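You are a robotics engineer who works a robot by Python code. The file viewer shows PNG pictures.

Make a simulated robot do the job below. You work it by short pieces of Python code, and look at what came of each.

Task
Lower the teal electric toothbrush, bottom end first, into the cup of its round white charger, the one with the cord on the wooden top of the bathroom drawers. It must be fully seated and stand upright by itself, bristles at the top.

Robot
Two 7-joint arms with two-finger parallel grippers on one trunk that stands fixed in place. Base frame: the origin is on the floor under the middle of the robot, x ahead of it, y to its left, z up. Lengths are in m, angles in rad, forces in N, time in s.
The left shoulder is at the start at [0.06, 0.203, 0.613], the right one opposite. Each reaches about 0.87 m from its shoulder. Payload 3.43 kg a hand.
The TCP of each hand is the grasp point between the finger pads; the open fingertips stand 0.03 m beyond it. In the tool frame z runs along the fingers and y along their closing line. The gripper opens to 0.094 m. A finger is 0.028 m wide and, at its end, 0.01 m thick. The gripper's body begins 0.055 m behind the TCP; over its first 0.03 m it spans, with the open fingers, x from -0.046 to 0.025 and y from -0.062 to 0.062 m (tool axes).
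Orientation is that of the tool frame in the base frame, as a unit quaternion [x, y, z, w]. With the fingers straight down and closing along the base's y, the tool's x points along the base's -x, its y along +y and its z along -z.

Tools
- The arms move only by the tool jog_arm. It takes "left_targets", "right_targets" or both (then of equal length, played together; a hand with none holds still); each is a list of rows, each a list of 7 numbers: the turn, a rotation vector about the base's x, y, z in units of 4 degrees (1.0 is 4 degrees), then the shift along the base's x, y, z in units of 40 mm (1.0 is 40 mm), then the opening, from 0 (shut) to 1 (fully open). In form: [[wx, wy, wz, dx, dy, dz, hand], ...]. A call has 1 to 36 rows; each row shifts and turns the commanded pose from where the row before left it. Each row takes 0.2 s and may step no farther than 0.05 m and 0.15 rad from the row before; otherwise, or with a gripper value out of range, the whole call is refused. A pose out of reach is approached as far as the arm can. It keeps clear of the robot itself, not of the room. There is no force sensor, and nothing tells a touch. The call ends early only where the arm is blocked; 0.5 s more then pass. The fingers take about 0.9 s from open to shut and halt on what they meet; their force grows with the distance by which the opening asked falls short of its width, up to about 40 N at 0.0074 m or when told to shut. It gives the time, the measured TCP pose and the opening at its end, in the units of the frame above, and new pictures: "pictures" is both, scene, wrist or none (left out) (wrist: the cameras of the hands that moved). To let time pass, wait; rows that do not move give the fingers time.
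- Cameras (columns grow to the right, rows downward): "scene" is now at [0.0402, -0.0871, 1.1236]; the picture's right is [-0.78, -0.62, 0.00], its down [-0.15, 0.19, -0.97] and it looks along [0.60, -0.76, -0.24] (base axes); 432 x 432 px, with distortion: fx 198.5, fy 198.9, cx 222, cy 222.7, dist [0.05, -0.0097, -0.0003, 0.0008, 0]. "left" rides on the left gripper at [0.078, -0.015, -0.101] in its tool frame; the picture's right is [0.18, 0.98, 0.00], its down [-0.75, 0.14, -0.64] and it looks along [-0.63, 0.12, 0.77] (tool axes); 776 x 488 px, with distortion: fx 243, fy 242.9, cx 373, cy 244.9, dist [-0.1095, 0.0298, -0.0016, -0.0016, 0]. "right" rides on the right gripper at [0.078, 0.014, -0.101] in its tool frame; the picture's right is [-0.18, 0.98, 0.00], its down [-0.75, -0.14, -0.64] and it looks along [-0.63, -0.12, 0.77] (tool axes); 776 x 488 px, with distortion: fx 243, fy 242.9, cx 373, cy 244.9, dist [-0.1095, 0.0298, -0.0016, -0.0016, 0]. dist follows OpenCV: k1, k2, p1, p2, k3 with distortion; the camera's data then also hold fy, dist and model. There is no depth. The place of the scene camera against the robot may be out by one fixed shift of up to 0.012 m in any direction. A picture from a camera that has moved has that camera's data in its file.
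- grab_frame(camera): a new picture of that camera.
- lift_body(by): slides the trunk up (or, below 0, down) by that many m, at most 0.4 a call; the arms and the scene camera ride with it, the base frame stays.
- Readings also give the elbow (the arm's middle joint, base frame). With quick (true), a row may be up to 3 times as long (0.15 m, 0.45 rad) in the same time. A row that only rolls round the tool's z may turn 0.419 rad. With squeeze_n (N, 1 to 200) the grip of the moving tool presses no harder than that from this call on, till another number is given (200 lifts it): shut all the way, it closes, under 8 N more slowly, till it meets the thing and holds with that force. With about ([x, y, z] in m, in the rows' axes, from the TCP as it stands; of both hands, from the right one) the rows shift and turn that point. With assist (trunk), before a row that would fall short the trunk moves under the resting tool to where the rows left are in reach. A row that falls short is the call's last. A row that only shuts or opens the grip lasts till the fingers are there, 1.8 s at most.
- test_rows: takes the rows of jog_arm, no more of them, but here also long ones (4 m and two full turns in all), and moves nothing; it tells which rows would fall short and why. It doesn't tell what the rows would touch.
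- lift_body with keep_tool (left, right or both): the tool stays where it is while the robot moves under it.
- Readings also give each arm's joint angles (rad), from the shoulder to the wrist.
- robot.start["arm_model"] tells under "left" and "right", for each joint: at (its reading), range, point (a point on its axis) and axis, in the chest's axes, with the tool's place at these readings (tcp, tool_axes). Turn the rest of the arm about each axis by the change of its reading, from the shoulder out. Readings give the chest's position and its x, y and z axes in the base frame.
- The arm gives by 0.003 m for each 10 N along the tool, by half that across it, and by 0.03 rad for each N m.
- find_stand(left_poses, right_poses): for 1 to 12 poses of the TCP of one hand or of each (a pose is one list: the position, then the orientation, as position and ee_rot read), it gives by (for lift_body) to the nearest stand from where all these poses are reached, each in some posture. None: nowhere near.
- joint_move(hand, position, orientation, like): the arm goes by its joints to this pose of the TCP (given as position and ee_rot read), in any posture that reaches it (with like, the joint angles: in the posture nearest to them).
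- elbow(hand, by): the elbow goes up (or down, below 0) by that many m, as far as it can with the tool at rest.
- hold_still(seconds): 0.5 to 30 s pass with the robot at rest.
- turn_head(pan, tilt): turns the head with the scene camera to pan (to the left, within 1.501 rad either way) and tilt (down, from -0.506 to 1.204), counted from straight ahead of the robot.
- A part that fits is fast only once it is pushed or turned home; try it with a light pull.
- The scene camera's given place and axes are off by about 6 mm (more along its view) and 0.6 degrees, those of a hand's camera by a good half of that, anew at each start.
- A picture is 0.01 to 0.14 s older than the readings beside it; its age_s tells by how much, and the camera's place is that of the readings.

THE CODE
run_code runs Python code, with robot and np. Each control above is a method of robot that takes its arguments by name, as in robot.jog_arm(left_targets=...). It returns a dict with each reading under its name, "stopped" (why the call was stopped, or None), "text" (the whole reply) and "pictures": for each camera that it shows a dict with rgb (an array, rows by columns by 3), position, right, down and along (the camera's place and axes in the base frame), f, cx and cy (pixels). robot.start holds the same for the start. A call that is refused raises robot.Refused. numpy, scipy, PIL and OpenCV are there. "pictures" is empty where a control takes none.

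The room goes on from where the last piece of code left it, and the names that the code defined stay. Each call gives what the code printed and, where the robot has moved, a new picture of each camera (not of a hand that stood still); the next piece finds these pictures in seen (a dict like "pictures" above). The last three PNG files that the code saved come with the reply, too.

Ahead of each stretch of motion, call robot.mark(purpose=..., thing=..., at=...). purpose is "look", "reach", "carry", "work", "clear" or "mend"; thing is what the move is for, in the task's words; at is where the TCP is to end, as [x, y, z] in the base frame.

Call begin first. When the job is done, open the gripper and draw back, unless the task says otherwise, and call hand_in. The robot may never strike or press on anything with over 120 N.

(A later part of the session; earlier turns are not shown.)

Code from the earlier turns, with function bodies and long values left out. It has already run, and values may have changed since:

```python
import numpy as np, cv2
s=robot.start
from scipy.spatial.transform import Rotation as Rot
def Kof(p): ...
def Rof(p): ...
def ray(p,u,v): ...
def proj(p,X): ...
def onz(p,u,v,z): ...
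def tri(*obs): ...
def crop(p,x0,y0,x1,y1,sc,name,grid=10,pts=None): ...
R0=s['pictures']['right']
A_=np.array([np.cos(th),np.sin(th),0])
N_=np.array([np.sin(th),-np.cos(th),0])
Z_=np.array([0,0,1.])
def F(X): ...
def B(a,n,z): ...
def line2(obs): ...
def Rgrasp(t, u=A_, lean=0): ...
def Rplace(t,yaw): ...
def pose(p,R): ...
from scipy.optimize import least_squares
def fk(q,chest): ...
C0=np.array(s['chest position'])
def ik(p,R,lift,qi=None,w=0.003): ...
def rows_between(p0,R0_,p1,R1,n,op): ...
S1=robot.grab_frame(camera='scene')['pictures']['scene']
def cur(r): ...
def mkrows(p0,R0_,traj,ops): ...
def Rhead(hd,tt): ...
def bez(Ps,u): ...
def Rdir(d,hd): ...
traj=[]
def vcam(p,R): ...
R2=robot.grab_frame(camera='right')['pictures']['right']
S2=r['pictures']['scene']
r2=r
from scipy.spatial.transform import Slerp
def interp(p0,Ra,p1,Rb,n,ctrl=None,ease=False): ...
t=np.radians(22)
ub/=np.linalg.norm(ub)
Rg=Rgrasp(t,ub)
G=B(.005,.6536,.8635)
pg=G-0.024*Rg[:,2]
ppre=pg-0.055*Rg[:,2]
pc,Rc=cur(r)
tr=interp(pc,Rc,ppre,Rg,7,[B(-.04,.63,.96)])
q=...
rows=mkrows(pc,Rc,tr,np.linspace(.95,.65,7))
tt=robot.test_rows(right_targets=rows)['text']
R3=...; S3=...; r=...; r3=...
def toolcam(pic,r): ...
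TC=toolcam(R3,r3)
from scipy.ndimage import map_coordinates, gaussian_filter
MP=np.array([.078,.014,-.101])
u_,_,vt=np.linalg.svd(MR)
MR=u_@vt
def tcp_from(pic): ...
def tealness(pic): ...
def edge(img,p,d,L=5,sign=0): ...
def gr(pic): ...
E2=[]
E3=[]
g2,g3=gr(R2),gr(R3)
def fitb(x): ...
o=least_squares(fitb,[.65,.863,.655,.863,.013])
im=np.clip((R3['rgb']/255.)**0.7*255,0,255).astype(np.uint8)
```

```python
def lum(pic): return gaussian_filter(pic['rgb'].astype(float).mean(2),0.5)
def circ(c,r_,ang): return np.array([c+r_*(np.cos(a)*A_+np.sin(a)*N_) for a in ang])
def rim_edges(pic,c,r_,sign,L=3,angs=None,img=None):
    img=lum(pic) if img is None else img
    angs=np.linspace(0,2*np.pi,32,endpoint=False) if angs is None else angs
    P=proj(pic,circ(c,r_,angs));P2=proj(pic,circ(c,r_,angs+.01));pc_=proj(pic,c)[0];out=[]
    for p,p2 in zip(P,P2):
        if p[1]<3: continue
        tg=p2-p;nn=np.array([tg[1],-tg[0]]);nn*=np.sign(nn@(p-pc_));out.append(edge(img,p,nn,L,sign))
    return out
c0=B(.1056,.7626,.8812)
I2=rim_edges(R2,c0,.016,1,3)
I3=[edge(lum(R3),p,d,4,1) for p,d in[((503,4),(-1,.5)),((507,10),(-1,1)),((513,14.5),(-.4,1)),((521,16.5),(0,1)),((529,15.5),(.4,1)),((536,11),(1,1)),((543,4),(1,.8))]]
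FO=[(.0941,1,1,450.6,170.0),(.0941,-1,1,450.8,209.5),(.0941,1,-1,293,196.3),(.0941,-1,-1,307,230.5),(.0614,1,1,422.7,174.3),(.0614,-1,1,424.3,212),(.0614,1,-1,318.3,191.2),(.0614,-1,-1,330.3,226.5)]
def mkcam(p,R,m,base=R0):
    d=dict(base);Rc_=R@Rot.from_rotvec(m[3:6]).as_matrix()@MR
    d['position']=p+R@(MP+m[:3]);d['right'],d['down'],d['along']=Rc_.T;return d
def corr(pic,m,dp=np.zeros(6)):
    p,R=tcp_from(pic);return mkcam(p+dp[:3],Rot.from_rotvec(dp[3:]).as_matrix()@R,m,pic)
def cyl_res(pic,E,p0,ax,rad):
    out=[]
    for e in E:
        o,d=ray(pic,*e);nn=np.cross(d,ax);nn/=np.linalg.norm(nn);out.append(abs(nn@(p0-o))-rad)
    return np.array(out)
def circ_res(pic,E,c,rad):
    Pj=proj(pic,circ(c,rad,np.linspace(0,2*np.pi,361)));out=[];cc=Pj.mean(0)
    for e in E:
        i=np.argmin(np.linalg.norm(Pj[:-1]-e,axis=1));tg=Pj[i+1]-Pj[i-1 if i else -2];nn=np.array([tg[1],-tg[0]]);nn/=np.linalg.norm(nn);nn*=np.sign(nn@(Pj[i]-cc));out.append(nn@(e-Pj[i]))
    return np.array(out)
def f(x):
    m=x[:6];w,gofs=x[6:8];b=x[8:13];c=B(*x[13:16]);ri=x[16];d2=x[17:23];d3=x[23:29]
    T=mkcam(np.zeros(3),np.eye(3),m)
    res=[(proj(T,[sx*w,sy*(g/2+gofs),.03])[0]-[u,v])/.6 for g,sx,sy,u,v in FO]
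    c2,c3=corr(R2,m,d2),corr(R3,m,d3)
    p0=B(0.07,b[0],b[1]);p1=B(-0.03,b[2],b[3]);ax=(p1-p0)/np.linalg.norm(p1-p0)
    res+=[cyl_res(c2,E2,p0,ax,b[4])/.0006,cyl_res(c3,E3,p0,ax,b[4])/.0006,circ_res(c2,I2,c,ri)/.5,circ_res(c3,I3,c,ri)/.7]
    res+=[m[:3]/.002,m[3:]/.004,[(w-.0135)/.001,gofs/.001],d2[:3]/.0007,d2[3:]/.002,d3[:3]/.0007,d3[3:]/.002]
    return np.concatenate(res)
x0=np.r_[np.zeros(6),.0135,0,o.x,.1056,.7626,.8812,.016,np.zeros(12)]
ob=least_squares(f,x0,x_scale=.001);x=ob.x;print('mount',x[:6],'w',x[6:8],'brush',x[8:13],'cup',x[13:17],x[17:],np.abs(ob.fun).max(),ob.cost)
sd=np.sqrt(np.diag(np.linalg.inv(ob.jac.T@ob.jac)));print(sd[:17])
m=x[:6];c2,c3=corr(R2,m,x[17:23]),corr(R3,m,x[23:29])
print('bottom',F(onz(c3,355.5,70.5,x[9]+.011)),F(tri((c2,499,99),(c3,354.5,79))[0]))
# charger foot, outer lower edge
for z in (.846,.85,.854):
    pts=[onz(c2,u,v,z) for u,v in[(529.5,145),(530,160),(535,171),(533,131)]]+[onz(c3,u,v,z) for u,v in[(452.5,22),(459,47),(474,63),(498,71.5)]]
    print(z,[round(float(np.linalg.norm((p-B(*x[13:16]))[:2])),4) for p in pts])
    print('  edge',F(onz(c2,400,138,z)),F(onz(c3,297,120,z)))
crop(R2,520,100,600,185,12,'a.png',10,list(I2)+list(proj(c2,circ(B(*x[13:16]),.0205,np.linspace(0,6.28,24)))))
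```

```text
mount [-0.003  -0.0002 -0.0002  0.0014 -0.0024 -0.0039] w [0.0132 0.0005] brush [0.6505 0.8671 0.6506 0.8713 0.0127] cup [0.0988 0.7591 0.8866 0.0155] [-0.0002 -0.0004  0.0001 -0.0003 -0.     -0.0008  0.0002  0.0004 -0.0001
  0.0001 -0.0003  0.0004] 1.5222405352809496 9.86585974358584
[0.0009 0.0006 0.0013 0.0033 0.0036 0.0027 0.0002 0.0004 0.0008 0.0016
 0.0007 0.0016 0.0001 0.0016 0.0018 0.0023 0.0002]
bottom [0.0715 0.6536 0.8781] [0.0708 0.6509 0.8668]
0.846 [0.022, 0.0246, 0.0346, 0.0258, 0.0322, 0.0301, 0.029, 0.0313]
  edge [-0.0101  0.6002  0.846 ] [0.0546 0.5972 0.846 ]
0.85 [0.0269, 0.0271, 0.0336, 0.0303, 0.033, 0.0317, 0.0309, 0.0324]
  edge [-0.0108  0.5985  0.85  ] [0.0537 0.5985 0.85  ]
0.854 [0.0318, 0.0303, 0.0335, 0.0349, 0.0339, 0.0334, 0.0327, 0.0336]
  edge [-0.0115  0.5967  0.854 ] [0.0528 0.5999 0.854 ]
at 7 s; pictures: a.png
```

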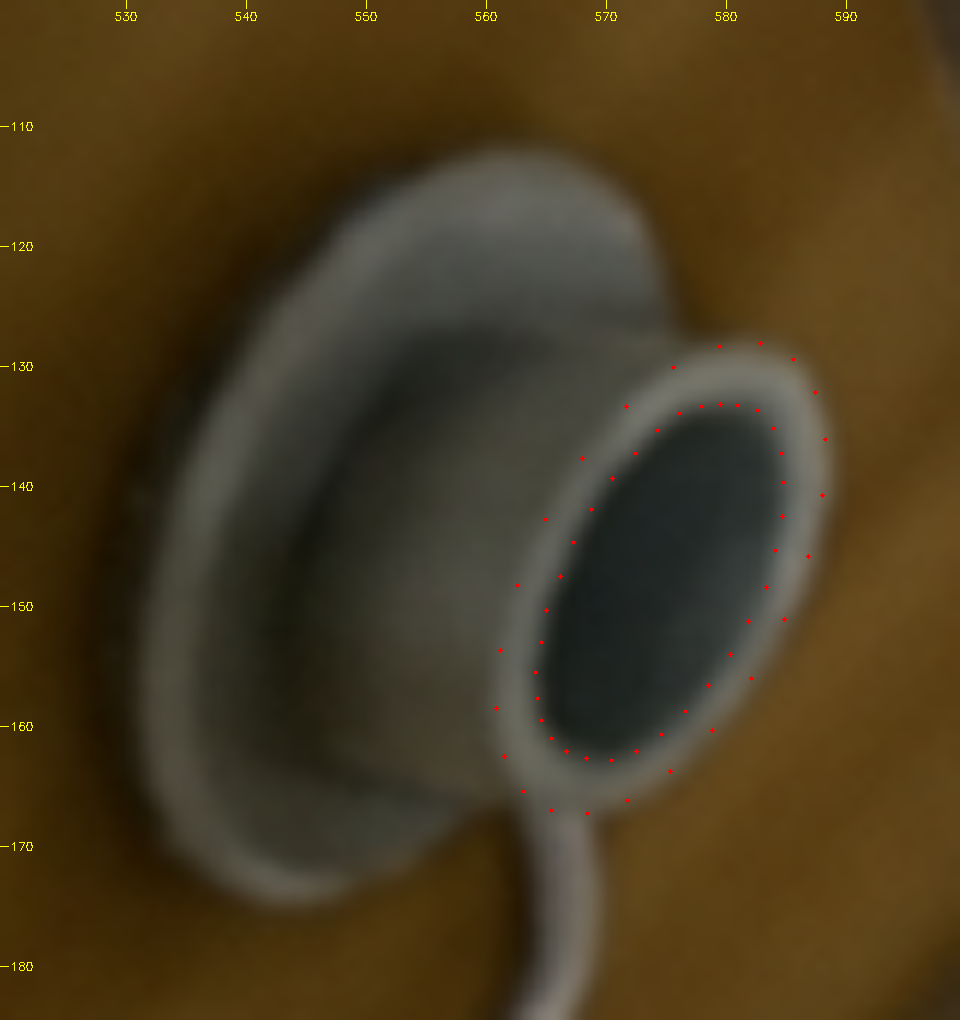

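```python
Rg=Rgrasp(np.radians(22),A_);G=B(0.0,.6507,.870)
pg=G-0.020*Rg[:,2];print(F(pg))
pc,Rc=tcp_from(R3)
tr=interp(pc,Rc,pg,Rg,5,[pg-0.03*Rg[:,2]],ease=True)
rows=mkrows(pc,Rc,tr,[.62,.6,.57,.55,.52])
tt=robot.test_rows(right_targets=rows)['text'];print(tt)
robot.mark(purpose="reach",thing="teal electric toothbrush",at=list(map(float,pg)))
if 'every row' in tt:
    r=robot.jog_arm(right_targets=rows,pictures='both');print(r['text'])
    R4=robot.grab_frame(camera='right')['pictures']['right'];S4=r['pictures']['scene'];r4=r
    print(F(cur(r)[0]),F(tcp_from(R4)[0]),Rot.from_matrix(tcp_from(R4)[1]@Rg.T).as_rotvec())
    def gam(p,g=.7): return np.clip((p['rgb']/255.)**g*255,0,255).astype(np.uint8)
    c4=corr(R4,m)
    pts=proj(c4,[B(a,.6505+sg*.013,.8671+(.07-a)*.042) for a in np.linspace(-.03,.07,11) for sg in(-1,1)])
    crop(gam(R4),260,0,520,300,4,'a.png',20,pts)
    crop(S4,150,240,250,310,12,'b.png')
```

```text
[-0.0075  0.6507  0.8885]
every row is in reach
clock: 8.5
left_position: [0.425, 0.2021, 0.977]
left_ee_rot: [-0.001, 1.0, 0.001, -0.001]
left_finger_gap: 0.0941
left_joint angles: [-0.485, 0.218, -0.072, 1.04, -0.337, 2.007, 0.288]
left_elbow: [0.1574, 0.2661, 1.0191]
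right_position: [0.4526, -0.467, 0.8881]
right_ee_rot: [0.906, 0.376, 0.179, -0.075]
right_finger_gap: 0.0491
right_joint angles: [1.307, 0.276, 1.197, 1.096, -0.278, 1.649, 2.084]
right_elbow: [0.1211, -0.4029, 0.969]
right joints allow a turn about the tool's z of: [1.047, -5.411]
trunk travel left (down, up): [-0.248, 0.002]
chest position: [0.0008, 0.0001, 0.6927]
chest axes: [[1.0, 0.0, -0.0019], [0.0, 1.0, 0.0009], [0.0019, -0.0009, 1.0]]
head pan, tilt: [-0.899, 0.244]
[-0.0079  0.6503  0.8881] [-0.0066  0.6502  0.8872] [ 0.0067 -0.0037  0.0037]
at 9 s; pictures: scene, right, a.png, b.png
```

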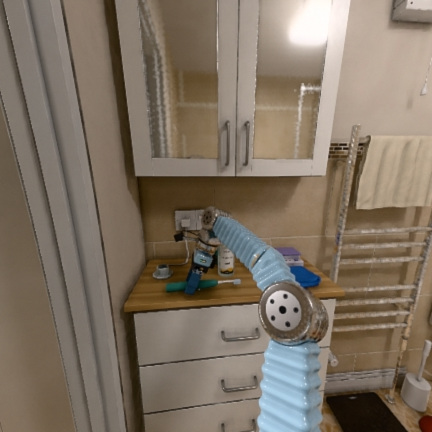

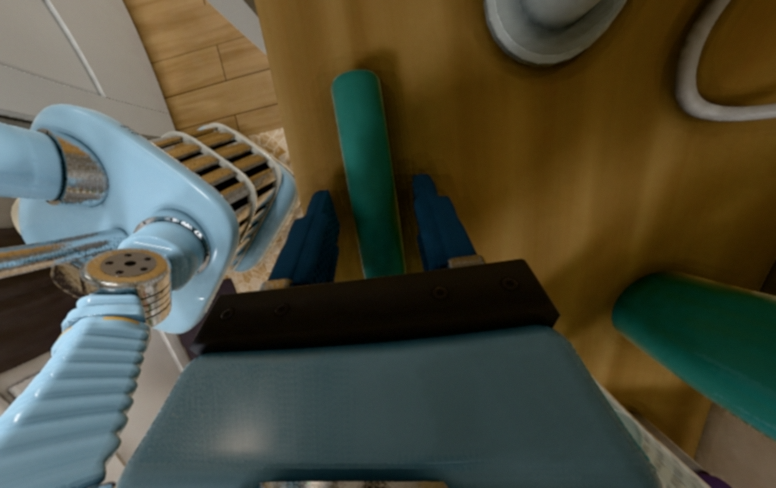

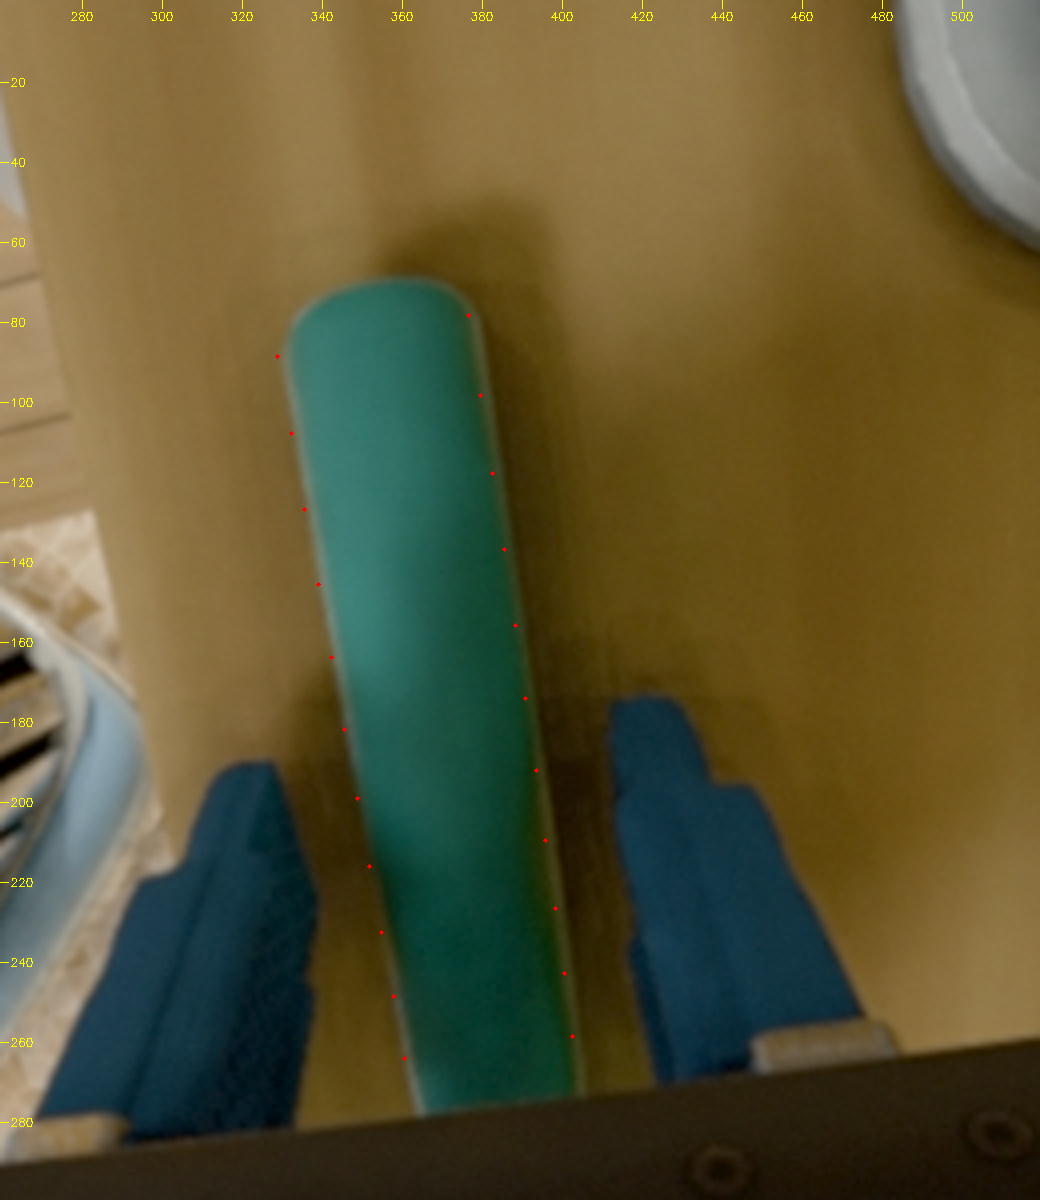

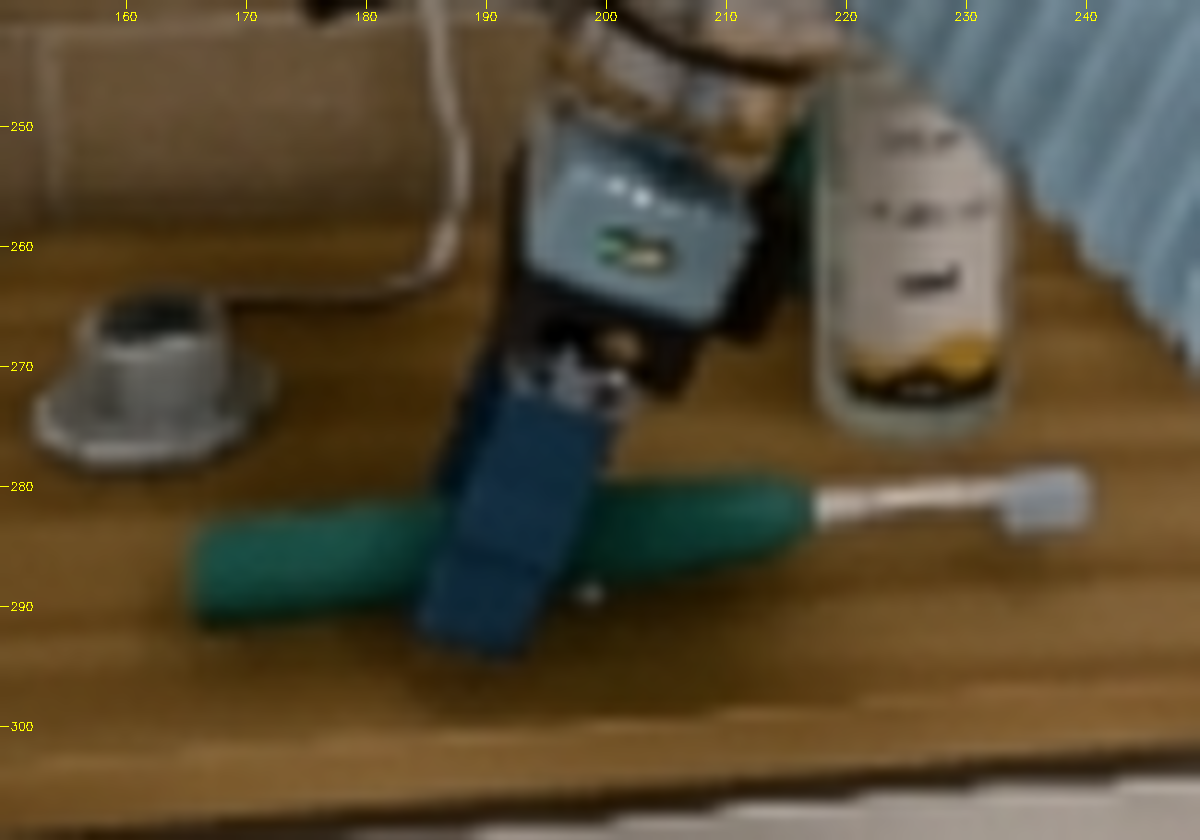

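```python
robot.mark(purpose="reach",thing="teal electric toothbrush",at=list(map(float,pg)))
r=robot.jog_arm(right_targets=[[0,0,0,0,0,0,0]],squeeze_n=30,pictures='both');print(r['text'])
R5=robot.grab_frame(camera='right')['pictures']['right'];S5=r['pictures']['scene'];r5=r
print(F(cur(r)[0]),F(tcp_from(R5)[0]))
crop(gam(R5),260,0,520,300,4,'a.png',20,pts)
```

```text
clock: 9.7
left_position: [0.425, 0.2021, 0.977]
left_ee_rot: [-0.001, 1.0, 0.001, -0.001]
left_finger_gap: 0.0941
left_joint angles: [-0.485, 0.218, -0.072, 1.04, -0.337, 2.007, 0.288]
left_elbow: [0.1574, 0.2661, 1.0191]
right_position: [0.453, -0.4664, 0.8875]
right_ee_rot: [0.906, 0.377, 0.177, -0.076]
right_finger_gap: 0.0267
right_joint angles: [1.3, 0.278, 1.194, 1.094, -0.281, 1.651, 2.084]
right_elbow: [0.1201, -0.4034, 0.9696]
right joints allow a turn about the tool's z of: [1.047, -5.411]
trunk travel left (down, up): [-0.248, 0.002]
chest position: [0.0008, 0.0001, 0.6927]
chest axes: [[1.0, 0.0, -0.0019], [0.0, 1.0, 0.0009], [0.0019, -0.0009, 1.0]]
head pan, tilt: [-0.899, 0.244]
[-0.0072  0.6501  0.8875] [-0.0064  0.6514  0.8882]
at 10 s; pictures: scene, right, a.png
```

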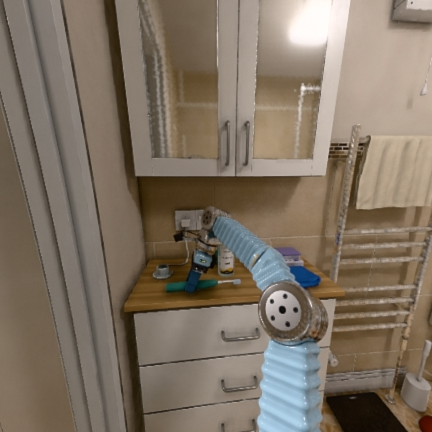

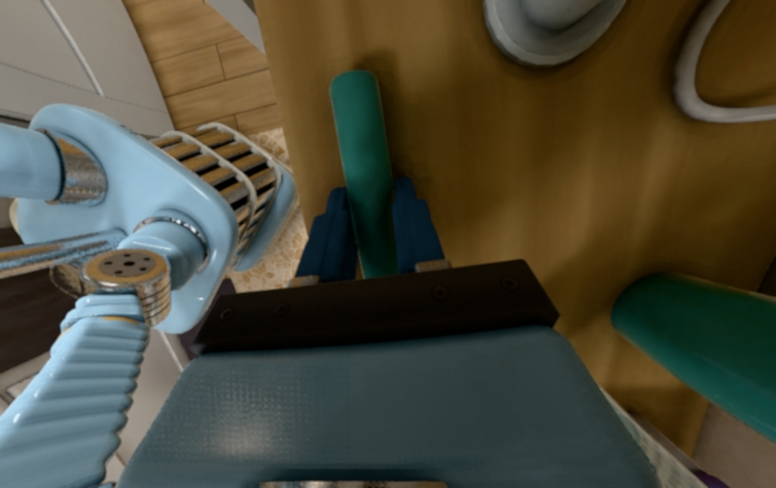

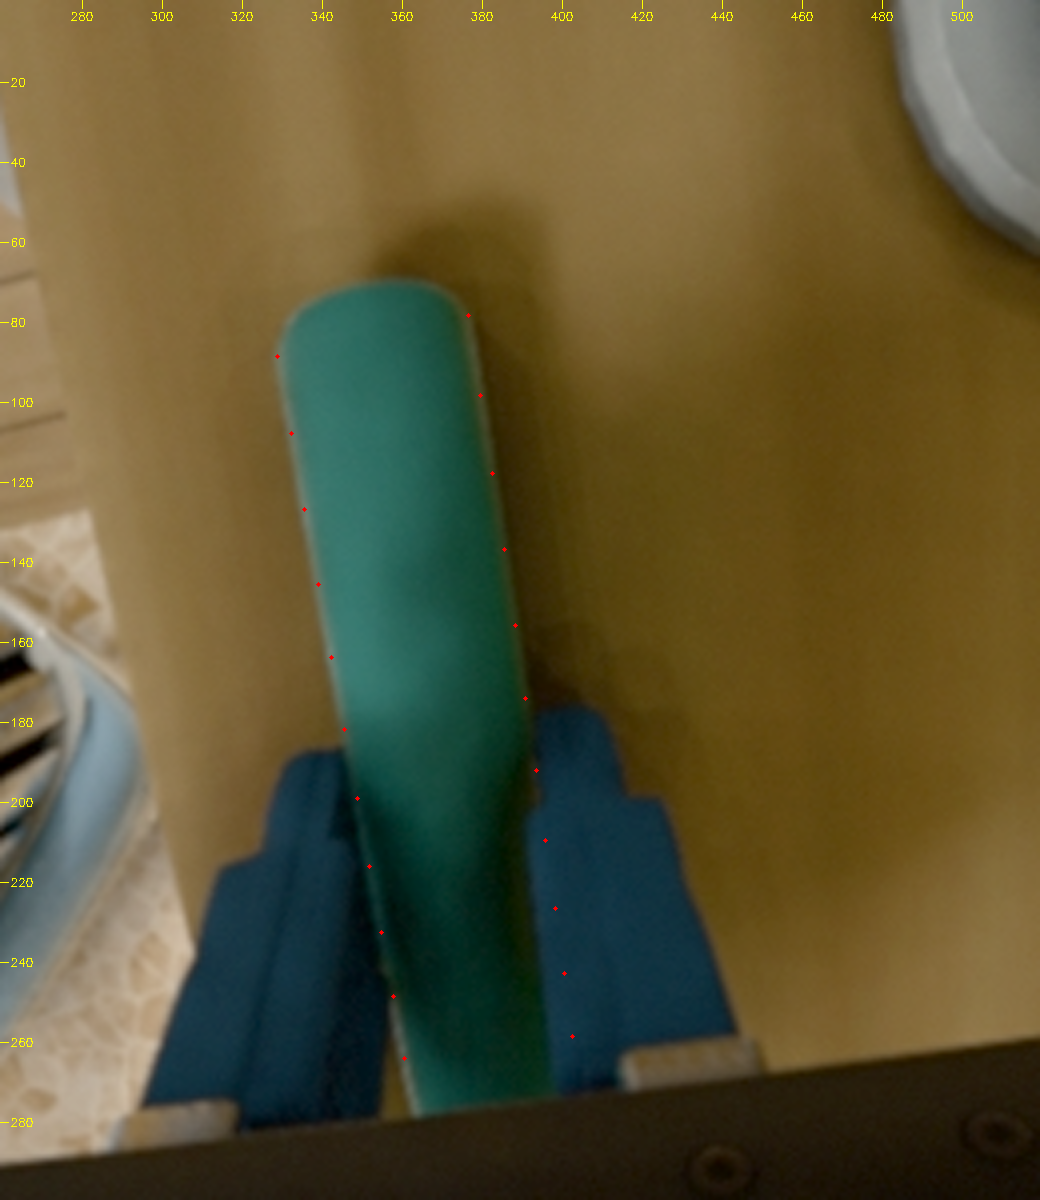

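```python
p5,Rr5=tcp_from(R5)
bb=B(.0715,.6505,.8665);bh=B(-.03,.6506,.8708)
ax_t=Rr5.T@((bb-bh)/np.linalg.norm(bb-bh));bot_t=Rr5.T@(bb-p5);print(ax_t,bot_t,np.degrees(np.arctan2(ax_t[2],ax_t[0])))
ax_t[1]=0;ax_t/=np.linalg.norm(ax_t);bot_t[1]=0
tin=np.arctan2(ax_t[2],ax_t[0]);G_t=bot_t-0.072*ax_t
CUP=B(.100,.760,.885)
yaw=np.radians(42)
Rp=Rplace(tin,yaw);print(Rp@ax_t)
def clear(p,R,q=None):
    pts={'brush':[p+R@(bot_t-k*ax_t) for k in np.linspace(0,.24,13)],
         'body':[p+R@[x,y,z] for x in(-.046,.03) for y in(-.062,0,.062) for z in(-.055,-.09,-.13)],
         'cam':[p+R@[.1,y,z] for y in(-.01,.04) for z in(-.085,-.125)],
         'wrist':[p+R@[.05*np.cos(a),.05*np.sin(a),z] for a in np.linspace(0,6.28,8) for z in(-.16,-.205,-.25)]}
    out={}
    for k,v in pts.items():
        P=np.array([F(x) for x in v]);rad=.013 if k=='brush' else 0
        tab=np.where(P[:,1]>.58,P[:,2]-.853,9).min()-rad
        bot=np.hypot(np.clip(np.hypot(P[:,0]+.122,P[:,1]-.745)-.03,0,9),np.clip(P[:,2]-1.02,0,9)).min()-rad
        cab=np.hypot(np.clip(.745-P[:,1],0,9),np.clip(1.183-P[:,2],0,9)).min()-rad
        wall=(.18-P[:,0]).min()-rad
        cup=np.hypot(np.clip(np.hypot(P[:,0]-.1,P[:,1]-.76)-.021,0,9),np.clip(P[:,2]-.888,0,9)).min()
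        out[k]=[tab,bot,cab,wall,cup]
    return np.array(list(out.values())).min(0)
def Rcarry(al,be):
    # al: raise the head about the furniture normal; be: roll about the brush axis
    ax0=Rr5@ax_t;rv=np.cross(ax0,-Z_);ang=np.arccos(ax0@-Z_);rv/=np.linalg.norm(rv)
    Rfull=Rot.from_rotvec(rv*ang).as_matrix()@Rr5
    roll=Rot.from_matrix(Rfull.T@Rp).as_rotvec()
    return Rot.from_rotvec(rv*ang*al).as_matrix()@Rr5@Rot.from_rotvec(roll*be).as_matrix()
G0=p5+Rr5@G_t;hd=np.cos(yaw)*N_+np.sin(yaw)*A_
G1=CUP+Z_*(0.072+.026)-0.03*hd
n=26;tr=[]
def sm(u): u=np.clip(u,0,1);return u
for i in range(1,n+1):
    u=i/n;v=sm((u-.05)/.95);v=0.75*v+0.25*(3*v*v-2*v**3)
    Gp=bez([G0,G0+B(0,-.005,.12),B(.025,.655,.995),G1],u)
    R=Rcarry(v,v);tr.append((Gp-R@G_t,R))
q=np.array(r['right_joint angles'])
for p,R in tr:
    q,e=ik(p,R,0.08,q);pts=fk(q,C0+[0,0,.08])[2];print(F(p),q.round(2),round(e,4),clear(p,R).round(3),F(pts[3]).round(2))
rows=mkrows(p5,Rr5,tr,[0]*n)
print(np.linalg.norm(np.array(rows)[:,:3],axis=1)*np.radians(4))
print(robot.test_rows(right_targets=rows)['text'])
```

```text
[0.9078 0.005  0.4194] [ 0.0637 -0.0004  0.0497] 24.794977487779924
[-0.  0. -1.]
[-0.0062  0.6508  0.9016] [ 1.23  0.31  1.18  1.02 -0.32  1.71  2.11] 0.0 [0.014 0.01  0.067 0.095 0.092] [-0.19  0.38  0.96]
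[-0.0053  0.6495  0.9141] [ 1.2   0.28  1.18  1.   -0.36  1.71  2.11] 0.0 [0.024 0.018 0.068 0.095 0.093] [-0.19  0.38  0.97]
[-0.0038  0.6479  0.9256] [ 1.19  0.25  1.18  1.02 -0.41  1.69  2.09] 0.0 [0.032 0.035 0.078 0.095 0.093] [-0.18  0.37  0.98]
[-0.002   0.6464  0.9361] [ 1.18  0.2   1.18  1.04 -0.46  1.66  2.06] 0.0 [0.038 0.045 0.096 0.095 0.094] [-0.18  0.35  0.98]
[0.     0.6451 0.9455] [ 1.19  0.16  1.18  1.07 -0.5   1.61  2.03] 0.0 [0.044 0.051 0.11  0.095 0.095] [-0.18  0.34  0.99]
[0.0022 0.6439 0.9538] [ 1.2   0.11  1.18  1.11 -0.54  1.56  2.  ] 0.0 [0.048 0.051 0.121 0.088 0.096] [-0.17  0.33  1.  ]
[0.0046 0.643  0.9611] [ 1.22  0.05  1.17  1.16 -0.56  1.49  1.95] 0.0 [0.052 0.05  0.121 0.08  0.096] [-0.17  0.31  1.01]
[0.0071 0.6424 0.9675] [ 1.24 -0.02  1.15  1.22 -0.56  1.4   1.89] 0.0 [0.055 0.049 0.125 0.073 0.096] [-0.16  0.29  1.02]
[0.0097 0.6421 0.9729] [ 1.24 -0.09  1.1   1.29 -0.56  1.31  1.83] 0.0 [0.057 0.048 0.131 0.066 0.096] [-0.15  0.27  1.02]
[0.0123 0.6422 0.9775] [ 1.22 -0.15  1.04  1.35 -0.56  1.21  1.76] 0.0 [0.059 0.05  0.135 0.061 0.095] [-0.14  0.25  1.03]
[0.0149 0.6428 0.9812] [ 1.19 -0.21  0.99  1.42 -0.58  1.11  1.7 ] 0.0 [0.06  0.054 0.133 0.058 0.094] [-0.14  0.24  1.03]
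[0.0175 0.6438 0.9843] [ 1.16 -0.25  0.94  1.48 -0.61  1.    1.65] 0.0 [0.06  0.059 0.121 0.057 0.092] [-0.13  0.22  1.03]
[0.0202 0.6454 0.9867] [ 1.13 -0.29  0.9   1.55 -0.63  0.89  1.59] 0.0 [0.06  0.066 0.11  0.057 0.09 ] [-0.13  0.21  1.04]
[0.0228 0.6475 0.9885] [ 1.1  -0.32  0.85  1.61 -0.66  0.79  1.52] 0.0 [0.06  0.073 0.1   0.06  0.088] [-0.13  0.2   1.04]
[0.0255 0.6502 0.9899] [ 1.07 -0.33  0.8   1.66 -0.69  0.69  1.45] 0.0 [0.059 0.08  0.091 0.065 0.085] [-0.14  0.19  1.04]
[0.0282 0.6536 0.9909] [ 1.03 -0.34  0.76  1.7  -0.72  0.59  1.36] 0.0 [0.058 0.088 0.082 0.072 0.081] [-0.14  0.19  1.04]
[0.031  0.6576 0.9916] [ 0.98 -0.34  0.7   1.73 -0.73  0.51  1.26] 0.0 [0.057 0.095 0.074 0.08  0.077] [-0.15  0.19  1.04]
[0.0339 0.6623 0.9921] [ 0.91 -0.32  0.63  1.74 -0.73  0.44  1.14] 0.0 [0.056 0.102 0.066 0.089 0.073] [-0.15  0.19  1.03]
[0.037  0.6676 0.9923] [ 0.82 -0.3   0.54  1.75 -0.71  0.39  0.99] 0.0 [0.055 0.094 0.059 0.092 0.068] [-0.16  0.2   1.03]
[0.0404 0.6736 0.9923] [ 0.7  -0.27  0.43  1.74 -0.65  0.35  0.79] 0.0 [0.053 0.087 0.052 0.095 0.062] [-0.18  0.21  1.03]
[0.044  0.6803 0.9922] [ 0.55 -0.23  0.3   1.71 -0.54  0.34  0.56] 0.0 [0.052 0.082 0.045 0.096 0.056] [-0.19  0.22  1.03]
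[0.048  0.6877 0.992 ] [ 0.41 -0.2   0.16  1.67 -0.4   0.35  0.3 ] 0.0 [0.051 0.08  0.038 0.095 0.05 ] [-0.19  0.24  1.02]
[0.0523 0.6958 0.9916] [ 0.29 -0.17  0.04  1.62 -0.23  0.39  0.03] 0.0 [0.049 0.081 0.032 0.094 0.044] [-0.19  0.25  1.02]
[0.057  0.7045 0.9911] [ 0.22 -0.13 -0.05  1.55 -0.06  0.44 -0.22] 0.0 [0.048 0.08  0.026 0.092 0.037] [-0.19  0.27  1.02]
[0.0621 0.714  0.9905] [ 0.19 -0.08 -0.1   1.48  0.08  0.52 -0.42] 0.0 [0.046 0.072 0.022 0.09  0.03 ] [-0.18  0.28  1.02]
[0.0676 0.724  0.9897] [ 0.2  -0.03 -0.12  1.39  0.18  0.61 -0.57] 0.0 [0.045 0.064 0.02  0.087 0.025] [-0.17  0.3   1.01]
[0.     0.0603 0.0915 0.0974 0.1027 0.1074 0.1116 0.1153 0.1184 0.1209
 0.123  0.1244 0.1253 0.1257 0.1255 0.1247 0.1234 0.1216 0.1192 0.1163
 0.1128 0.1088 0.1042 0.099  0.0933 0.0871]
every row is in reach
at 10 s; pictures: scene
```

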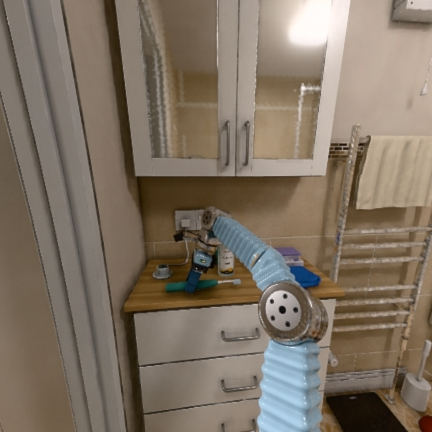

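```python
n=24;tr=[]
for i in range(1,n+1):
    u=i/n;v=sm((u-.05)/.95);v=0.75*v+0.25*(3*v*v-2*v**3)
    Gp=bez([G0,G0+B(0.008,-.008,.12),B(.025,.655,.995),G1],u)
    R=Rcarry(v,v);tr.append((Gp-R@G_t,R))
rows=mkrows(p5,Rr5,tr,[0]*n)
tt=robot.test_rows(right_targets=rows)['text'];print(tt)
robot.mark(purpose="carry",thing="teal electric toothbrush",at=list(map(float,CUP-Z_*.027-Rp@bot_t)))
if 'every row' in tt:
    r=robot.jog_arm(right_targets=rows,pictures='both');print(r['text'])
    R6=robot.grab_frame(camera='right')['pictures']['right'];S6=r['pictures']['scene'];r6=r
    print(F(cur(r)[0]),F(tcp_from(R6)[0]),F(tr[-1][0]),Rot.from_matrix(tcp_from(R6)[1]@Rp.T).as_rotvec())
    cmd=tr[-1]
    crop(gam(R6),260,0,520,300,4,'a.png',20,list(pts_ for pts_ in proj(corr(R6,m),circ(CUP,.0155,np.linspace(0,6.28,24)))))
    crop(S6,130,170,230,310,8,'b.png')
```

```text
every row is in reach
clock: 15.0
left_position: [0.4249, 0.2023, 0.977]
left_ee_rot: [-0.001, 1.0, 0.001, -0.001]
left_finger_gap: 0.0941
left_joint angles: [-0.485, 0.22, -0.072, 1.03, -0.339, 2.014, 0.288]
left_elbow: [0.1606, 0.2684, 1.0176]
right_position: [0.5574, -0.4646, 0.9876]
right_ee_rot: [0.026, 0.84, -0.013, 0.541]
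right_finger_gap: 0.0267
right_joint angles: [0.052, -0.038, -0.262, 1.396, 0.175, 0.602, -0.565]
right_elbow: [0.0831, -0.331, 1.0125]
right joints allow a turn about the tool's z of: [3.491, -2.443]
trunk travel left (down, up): [-0.248, 0.002]
chest position: [0.002, -0.0001, 0.6921]
chest axes: [[1.0, 0.0, -0.0019], [0.0, 1.0, 0.0007], [0.0019, -0.0007, 1.0]]
head pan, tilt: [-0.899, 0.244]
[0.0681 0.7224 0.9876] [0.0687 0.7214 0.9897] [0.0676 0.724  0.9897] [ 0.0091 -0.0031 -0.0018]
at 15 s; pictures: scene, right, a.png, b.png
```

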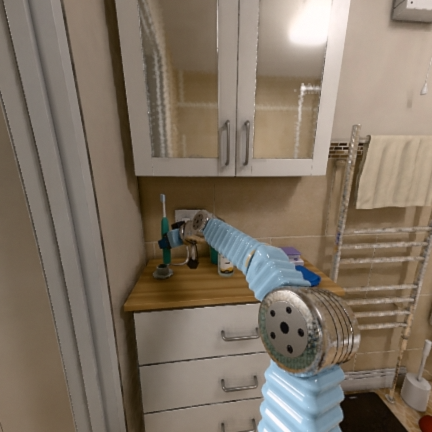

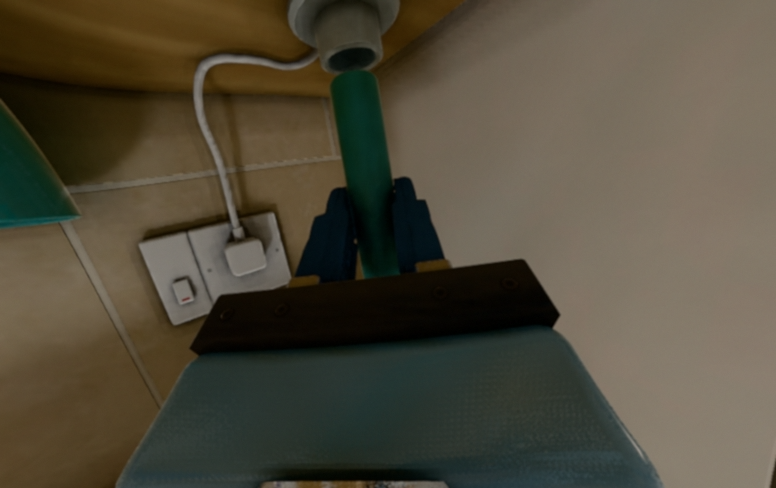

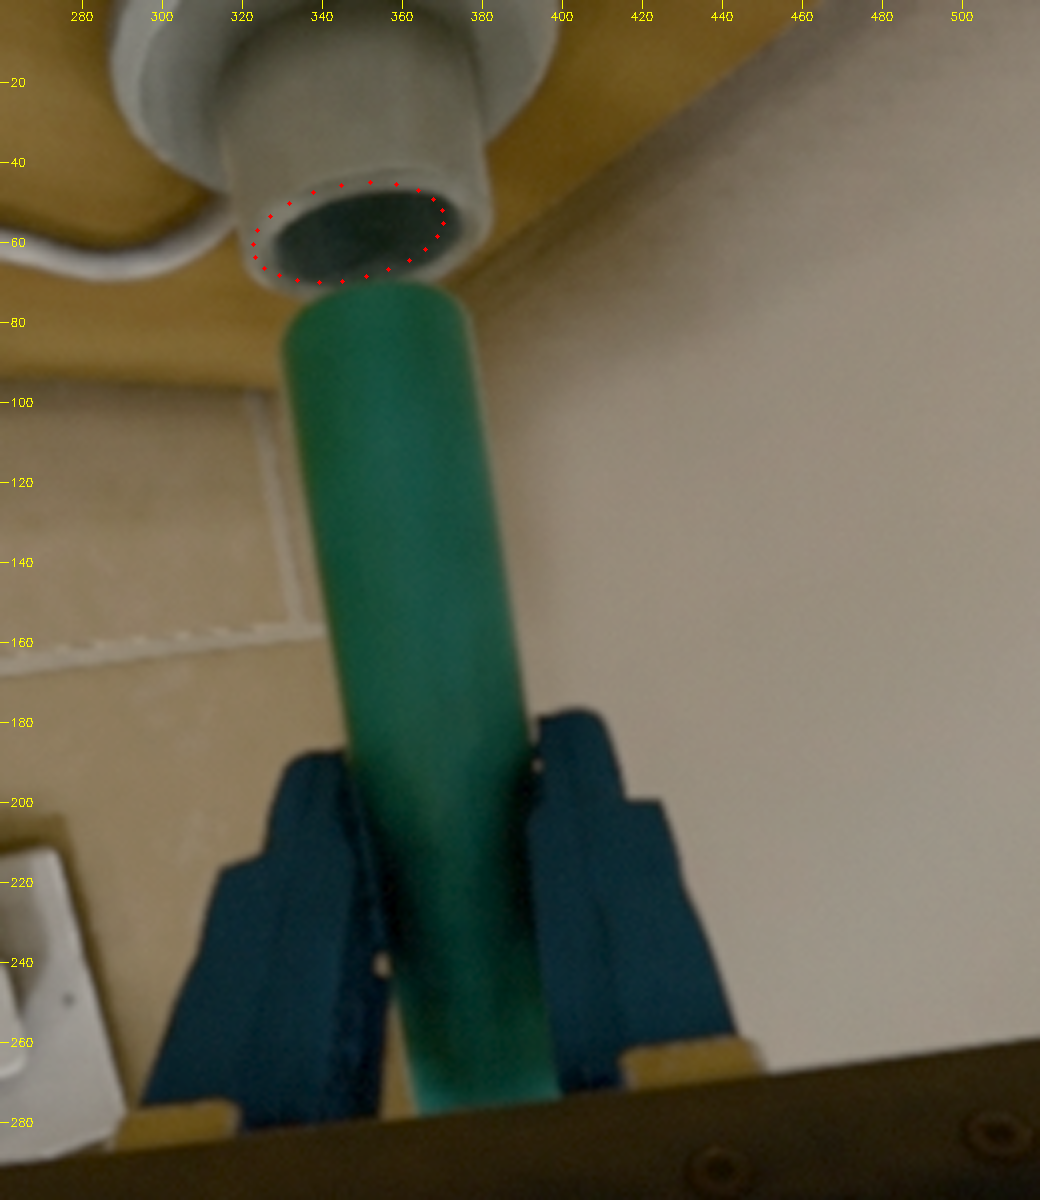

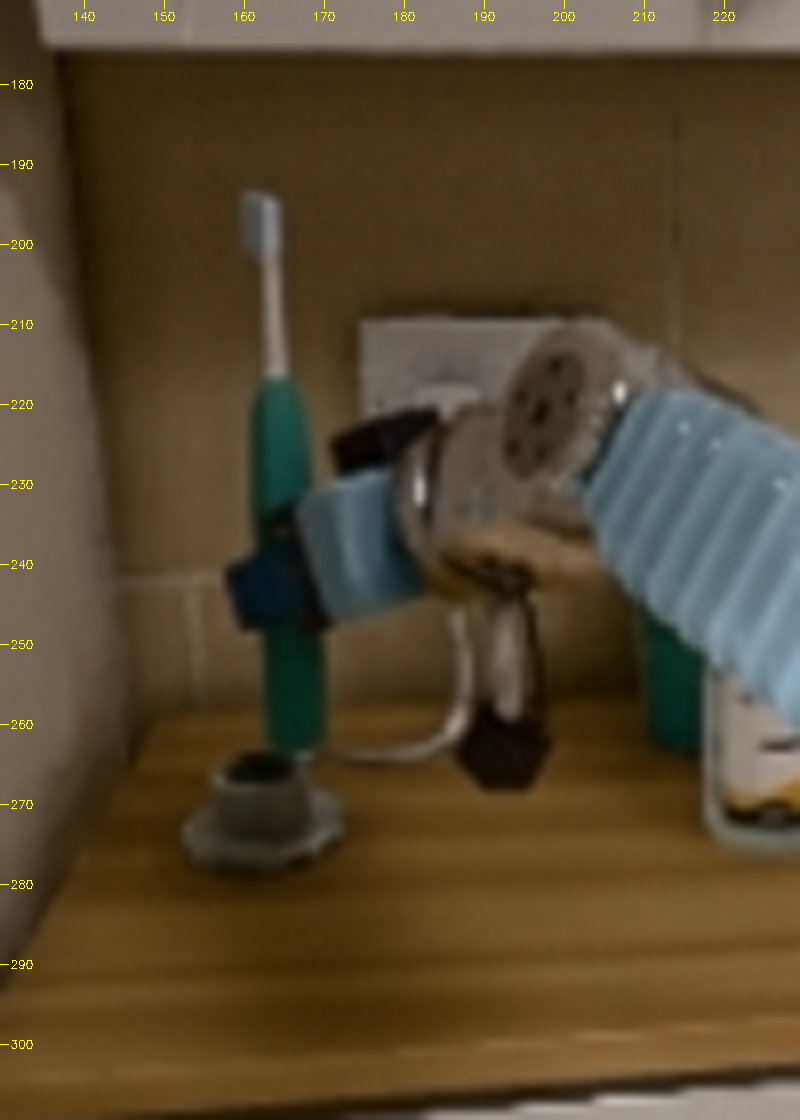

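```python
fr=[robot.grab_frame(camera='scene')['pictures']['scene'] for _ in range(8)]
print([float(np.abs(f_['rgb'].astype(float)-fr[0]['rgb']).mean()) for f_ in fr],fr[0]['position'],fr[-1]['position'])
S6a=dict(fr[0]);S6a['rgb']=np.mean([f_['rgb'].astype(float) for f_ in fr],0)
fr=[robot.grab_frame(camera='right')['pictures']['right'] for _ in range(8)]
print([float(np.abs(f_['rgb'].astype(float)-fr[0]['rgb']).mean()) for f_ in fr],fr[0]['position'],fr[-1]['position'])
R6a=dict(fr[0]);R6a['rgb']=np.mean([f_['rgb'].astype(float) for f_ in fr],0)
crop(gam(S6a,.6),145,240,185,285,24,'a.png',5)
crop(gam(R6a,.6),280,0,410,110,10,'b.png',10)
```

```text
[0.0, 0.7972947387974394, 0.7972643747142204, 0.7984003486511203, 0.7977376971879286, 0.7994541609510746, 0.7977948531092821, 0.7961391175125743] [ 0.0411 -0.0875  1.2029] [ 0.0411 -0.0875  1.2029]
[0.0, 8.319890428708241, 2.1471492803222354, 3.9871274857754493, 3.946260950087319, 0.7993422905751789, 1.1215301250633767, 2.57451604839164] [ 0.4338 -0.4421  0.9611] [ 0.4338 -0.4421  0.9611]
at 15 s; pictures: a.png, b.png
```

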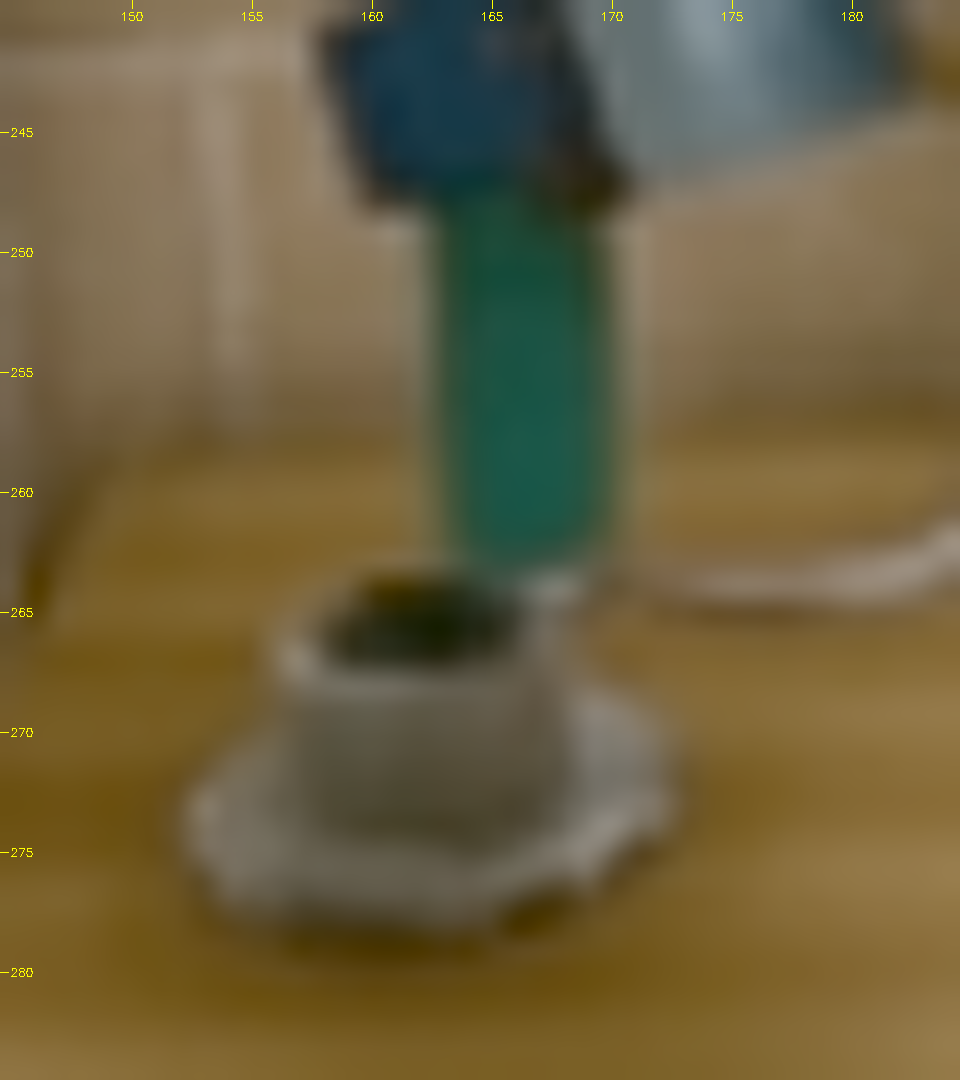

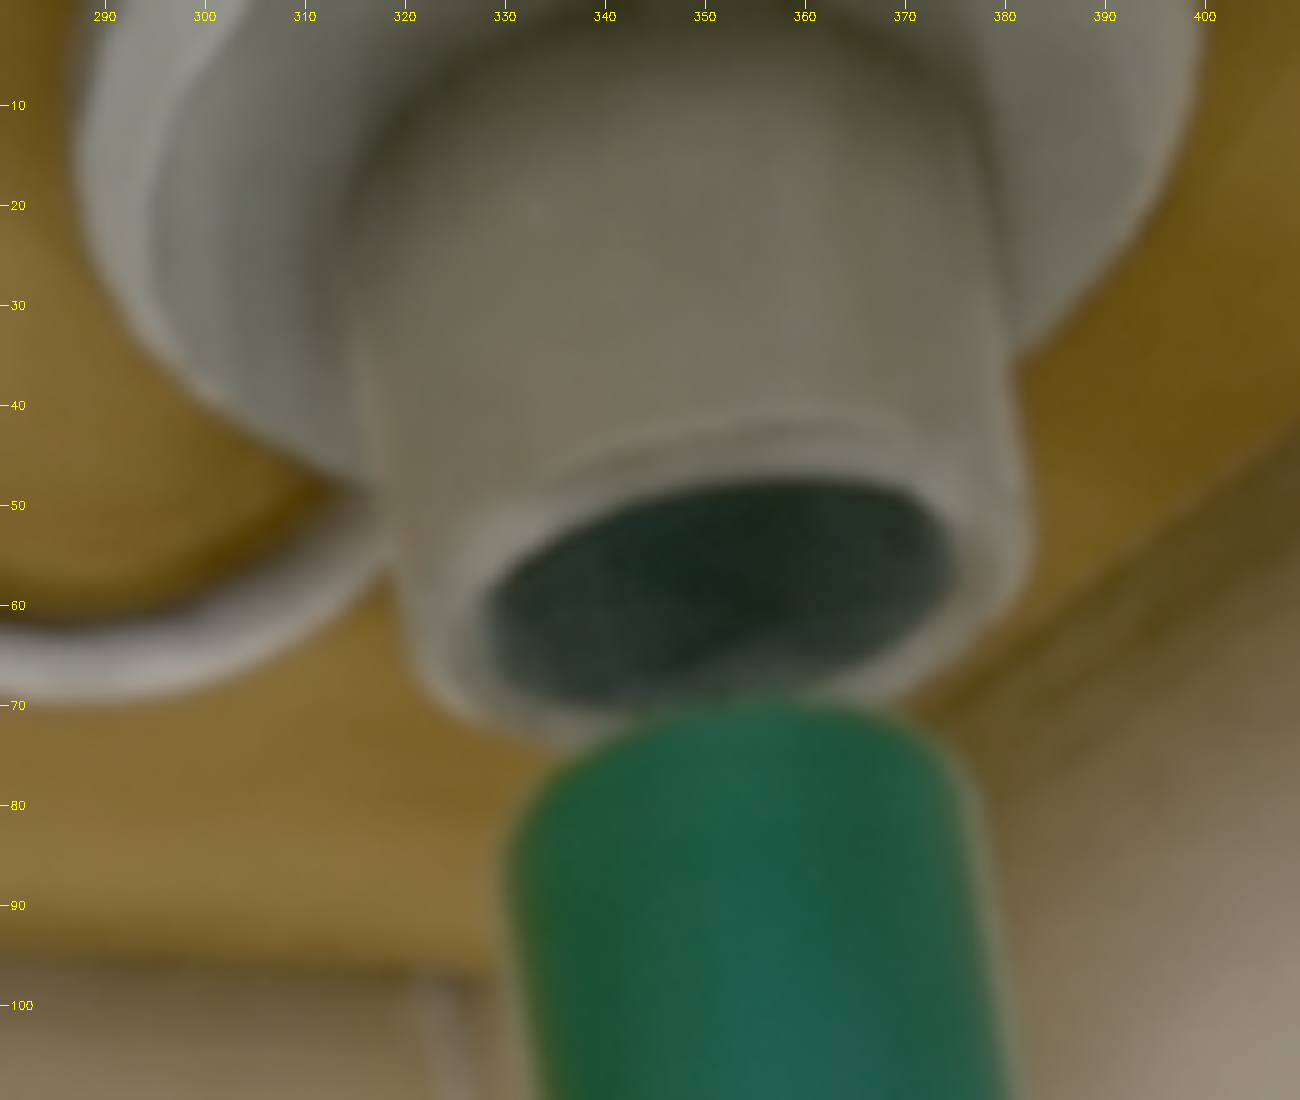

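```python
def ch(pic,wts,sg=0.5): return gaussian_filter(pic['rgb'].astype(float)@np.array(wts,float),sg)
def brush_edges(pic,l0,l1,r0,r1,nl,nr,dirn):
    img=ch(pic,[-.6,0,1]);out=[]
    for u in np.linspace(0,1,nl): out.append(edge(img,np.array(l0)*(1-u)+np.array(l1)*u,dirn,4,1))
    for u in np.linspace(0,1,nr): out.append(edge(img,np.array(r0)*(1-u)+np.array(r1)*u,dirn,4,-1))
    return out
E2=brush_edges(R2,(481,101),(427,181),(505,113),(473,160),8,8,[1,.65])
E3=brush_edges(R3,(337.5,92),(352,195),(374,88),(387,192),8,8,[1,-.15])
E4=brush_edges(R4,(331.5,95),(352,215),(380,90),(398,210),8,8,[1,-.15])
E5=brush_edges(R5,(330.5,95),(344,175),(378,90),(390,165),8,8,[1,-.15])
I6=rim_edges(R6a,CUP,.0155,1,3) if False else None
c6=corr(R6,m)
# inner rim in R6: start from a hand-picked ellipse
el=[(328.5,62),(330,57.5),(334,53.8),(340,50.5),(347,48.3),(355,47.2),(363,47),(369,48.5),(373.5,52),(375,56),(373,61),(369,65),(337,70.5),(331,68)]
L6=lum(R6a);cen=np.array([351.7,58.5]);I6=[]
for p in el:
    d=np.array(p)-cen;Rr=np.array([[np.cos(-.19),-np.sin(-.19)],[np.sin(-.19),np.cos(-.19)]]);dl=Rr.T@d;nn=Rr@(dl/np.array([23.5,11])**2)
    I6.append(edge(L6,p,nn,3,1))
O6=[edge(ch(R6a,[-.5,0,1]),p,d,3,-1) for p,d in[((380.7,40),(1,-.15)),((381.5,45),(1,-.15)),((382.4,50),(1,-.15)),((319.3,59),(-1,.2)),((320,62),(-1,.2))]]
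def row_center(pic,v,u0,u1,wts,L=2):
    img=ch(pic,wts,.4);a=edge(img,(u0,v),(1,0),L,1);b=edge(img,(u1,v),(1,0),L,-1);return (a[0]+b[0])/2,b[0]-a[0]
SB=[(row_center(S6a,v,u0,u1,[-1,.5,0]),v) for v,u0,u1 in[(224,160.7,168.3),(227,161,168.5),(230,161,168.7),(251,162.4,170),(253,162.5,170.2),(255,162.6,170.3),(257,162.7,170.3),(259,162.8,170.4),(261,163,170.4)]]
print(np.array([[a[0],a[1],v] for a,v in SB]))
for S in (S1,S2,S3,S4,S5,S6a):
    img=S['rgb'].astype(float);w_=np.clip(img[260:281,149:176,2]/img[260:281,149:176,0]-.5,0,.3)
    w_[:6,19:]=0
    yy,xx=np.mgrid[260:281,149:176];print(S['position'],(w_*xx)[7:].sum()/w_[7:].sum(),(w_*yy)[7:].sum()/w_[7:].sum(),[np.round(row_center(S,v,152.5,172.5,[-.5,0,1]),2).tolist() for v in(272,273,274)])
crop(gam(R6a,.6),280,0,410,110,10,'b.png',10,I6+O6)
crop(gam(R5,.6),310,60,410,190,10,'a.png',10,E5)
```

```text
[[164.3863   7.1558 224.    ]
 [164.5996   7.5253 227.    ]
 [164.6644   7.6339 230.    ]
 [166.2791   7.6884 251.    ]
 [166.3391   7.6912 253.    ]
 [166.384    7.6024 255.    ]
 [166.4395   7.5416 257.    ]
 [166.5281   7.4674 259.    ]
 [166.5422   7.2362 261.    ]]
[ 0.0404 -0.0872  1.2036] 162.51863807354022 272.5075146756453 [[162.8, 19.67], [162.49, 20.12], [162.29, 19.87]]
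[ 0.0408 -0.0872  1.2039] 161.88983093471953 272.41301646568957 [[162.96, 19.61], [162.43, 20.14], [162.1, 19.62]]
[ 0.0412 -0.0878  1.2036] 161.83856540380103 272.4315195683712 [[162.71, 19.77], [162.2, 19.62], [161.74, 18.87]]
[ 0.0411 -0.0878  1.2045] 161.7068193351532 272.65082674995335 [[162.89, 19.35], [162.38, 20.01], [161.65, 18.71]]
[ 0.0411 -0.0878  1.2045] 161.71586916233443 272.6606977600672 [[162.81, 19.45], [162.41, 20.08], [161.76, 18.99]]
[ 0.0411 -0.0875  1.2029] 163.5340893850152 272.08117569926026 [[162.63, 19.48], [162.41, 20.02], [161.92, 19.16]]
at 15 s; pictures: b.png, a.png
```

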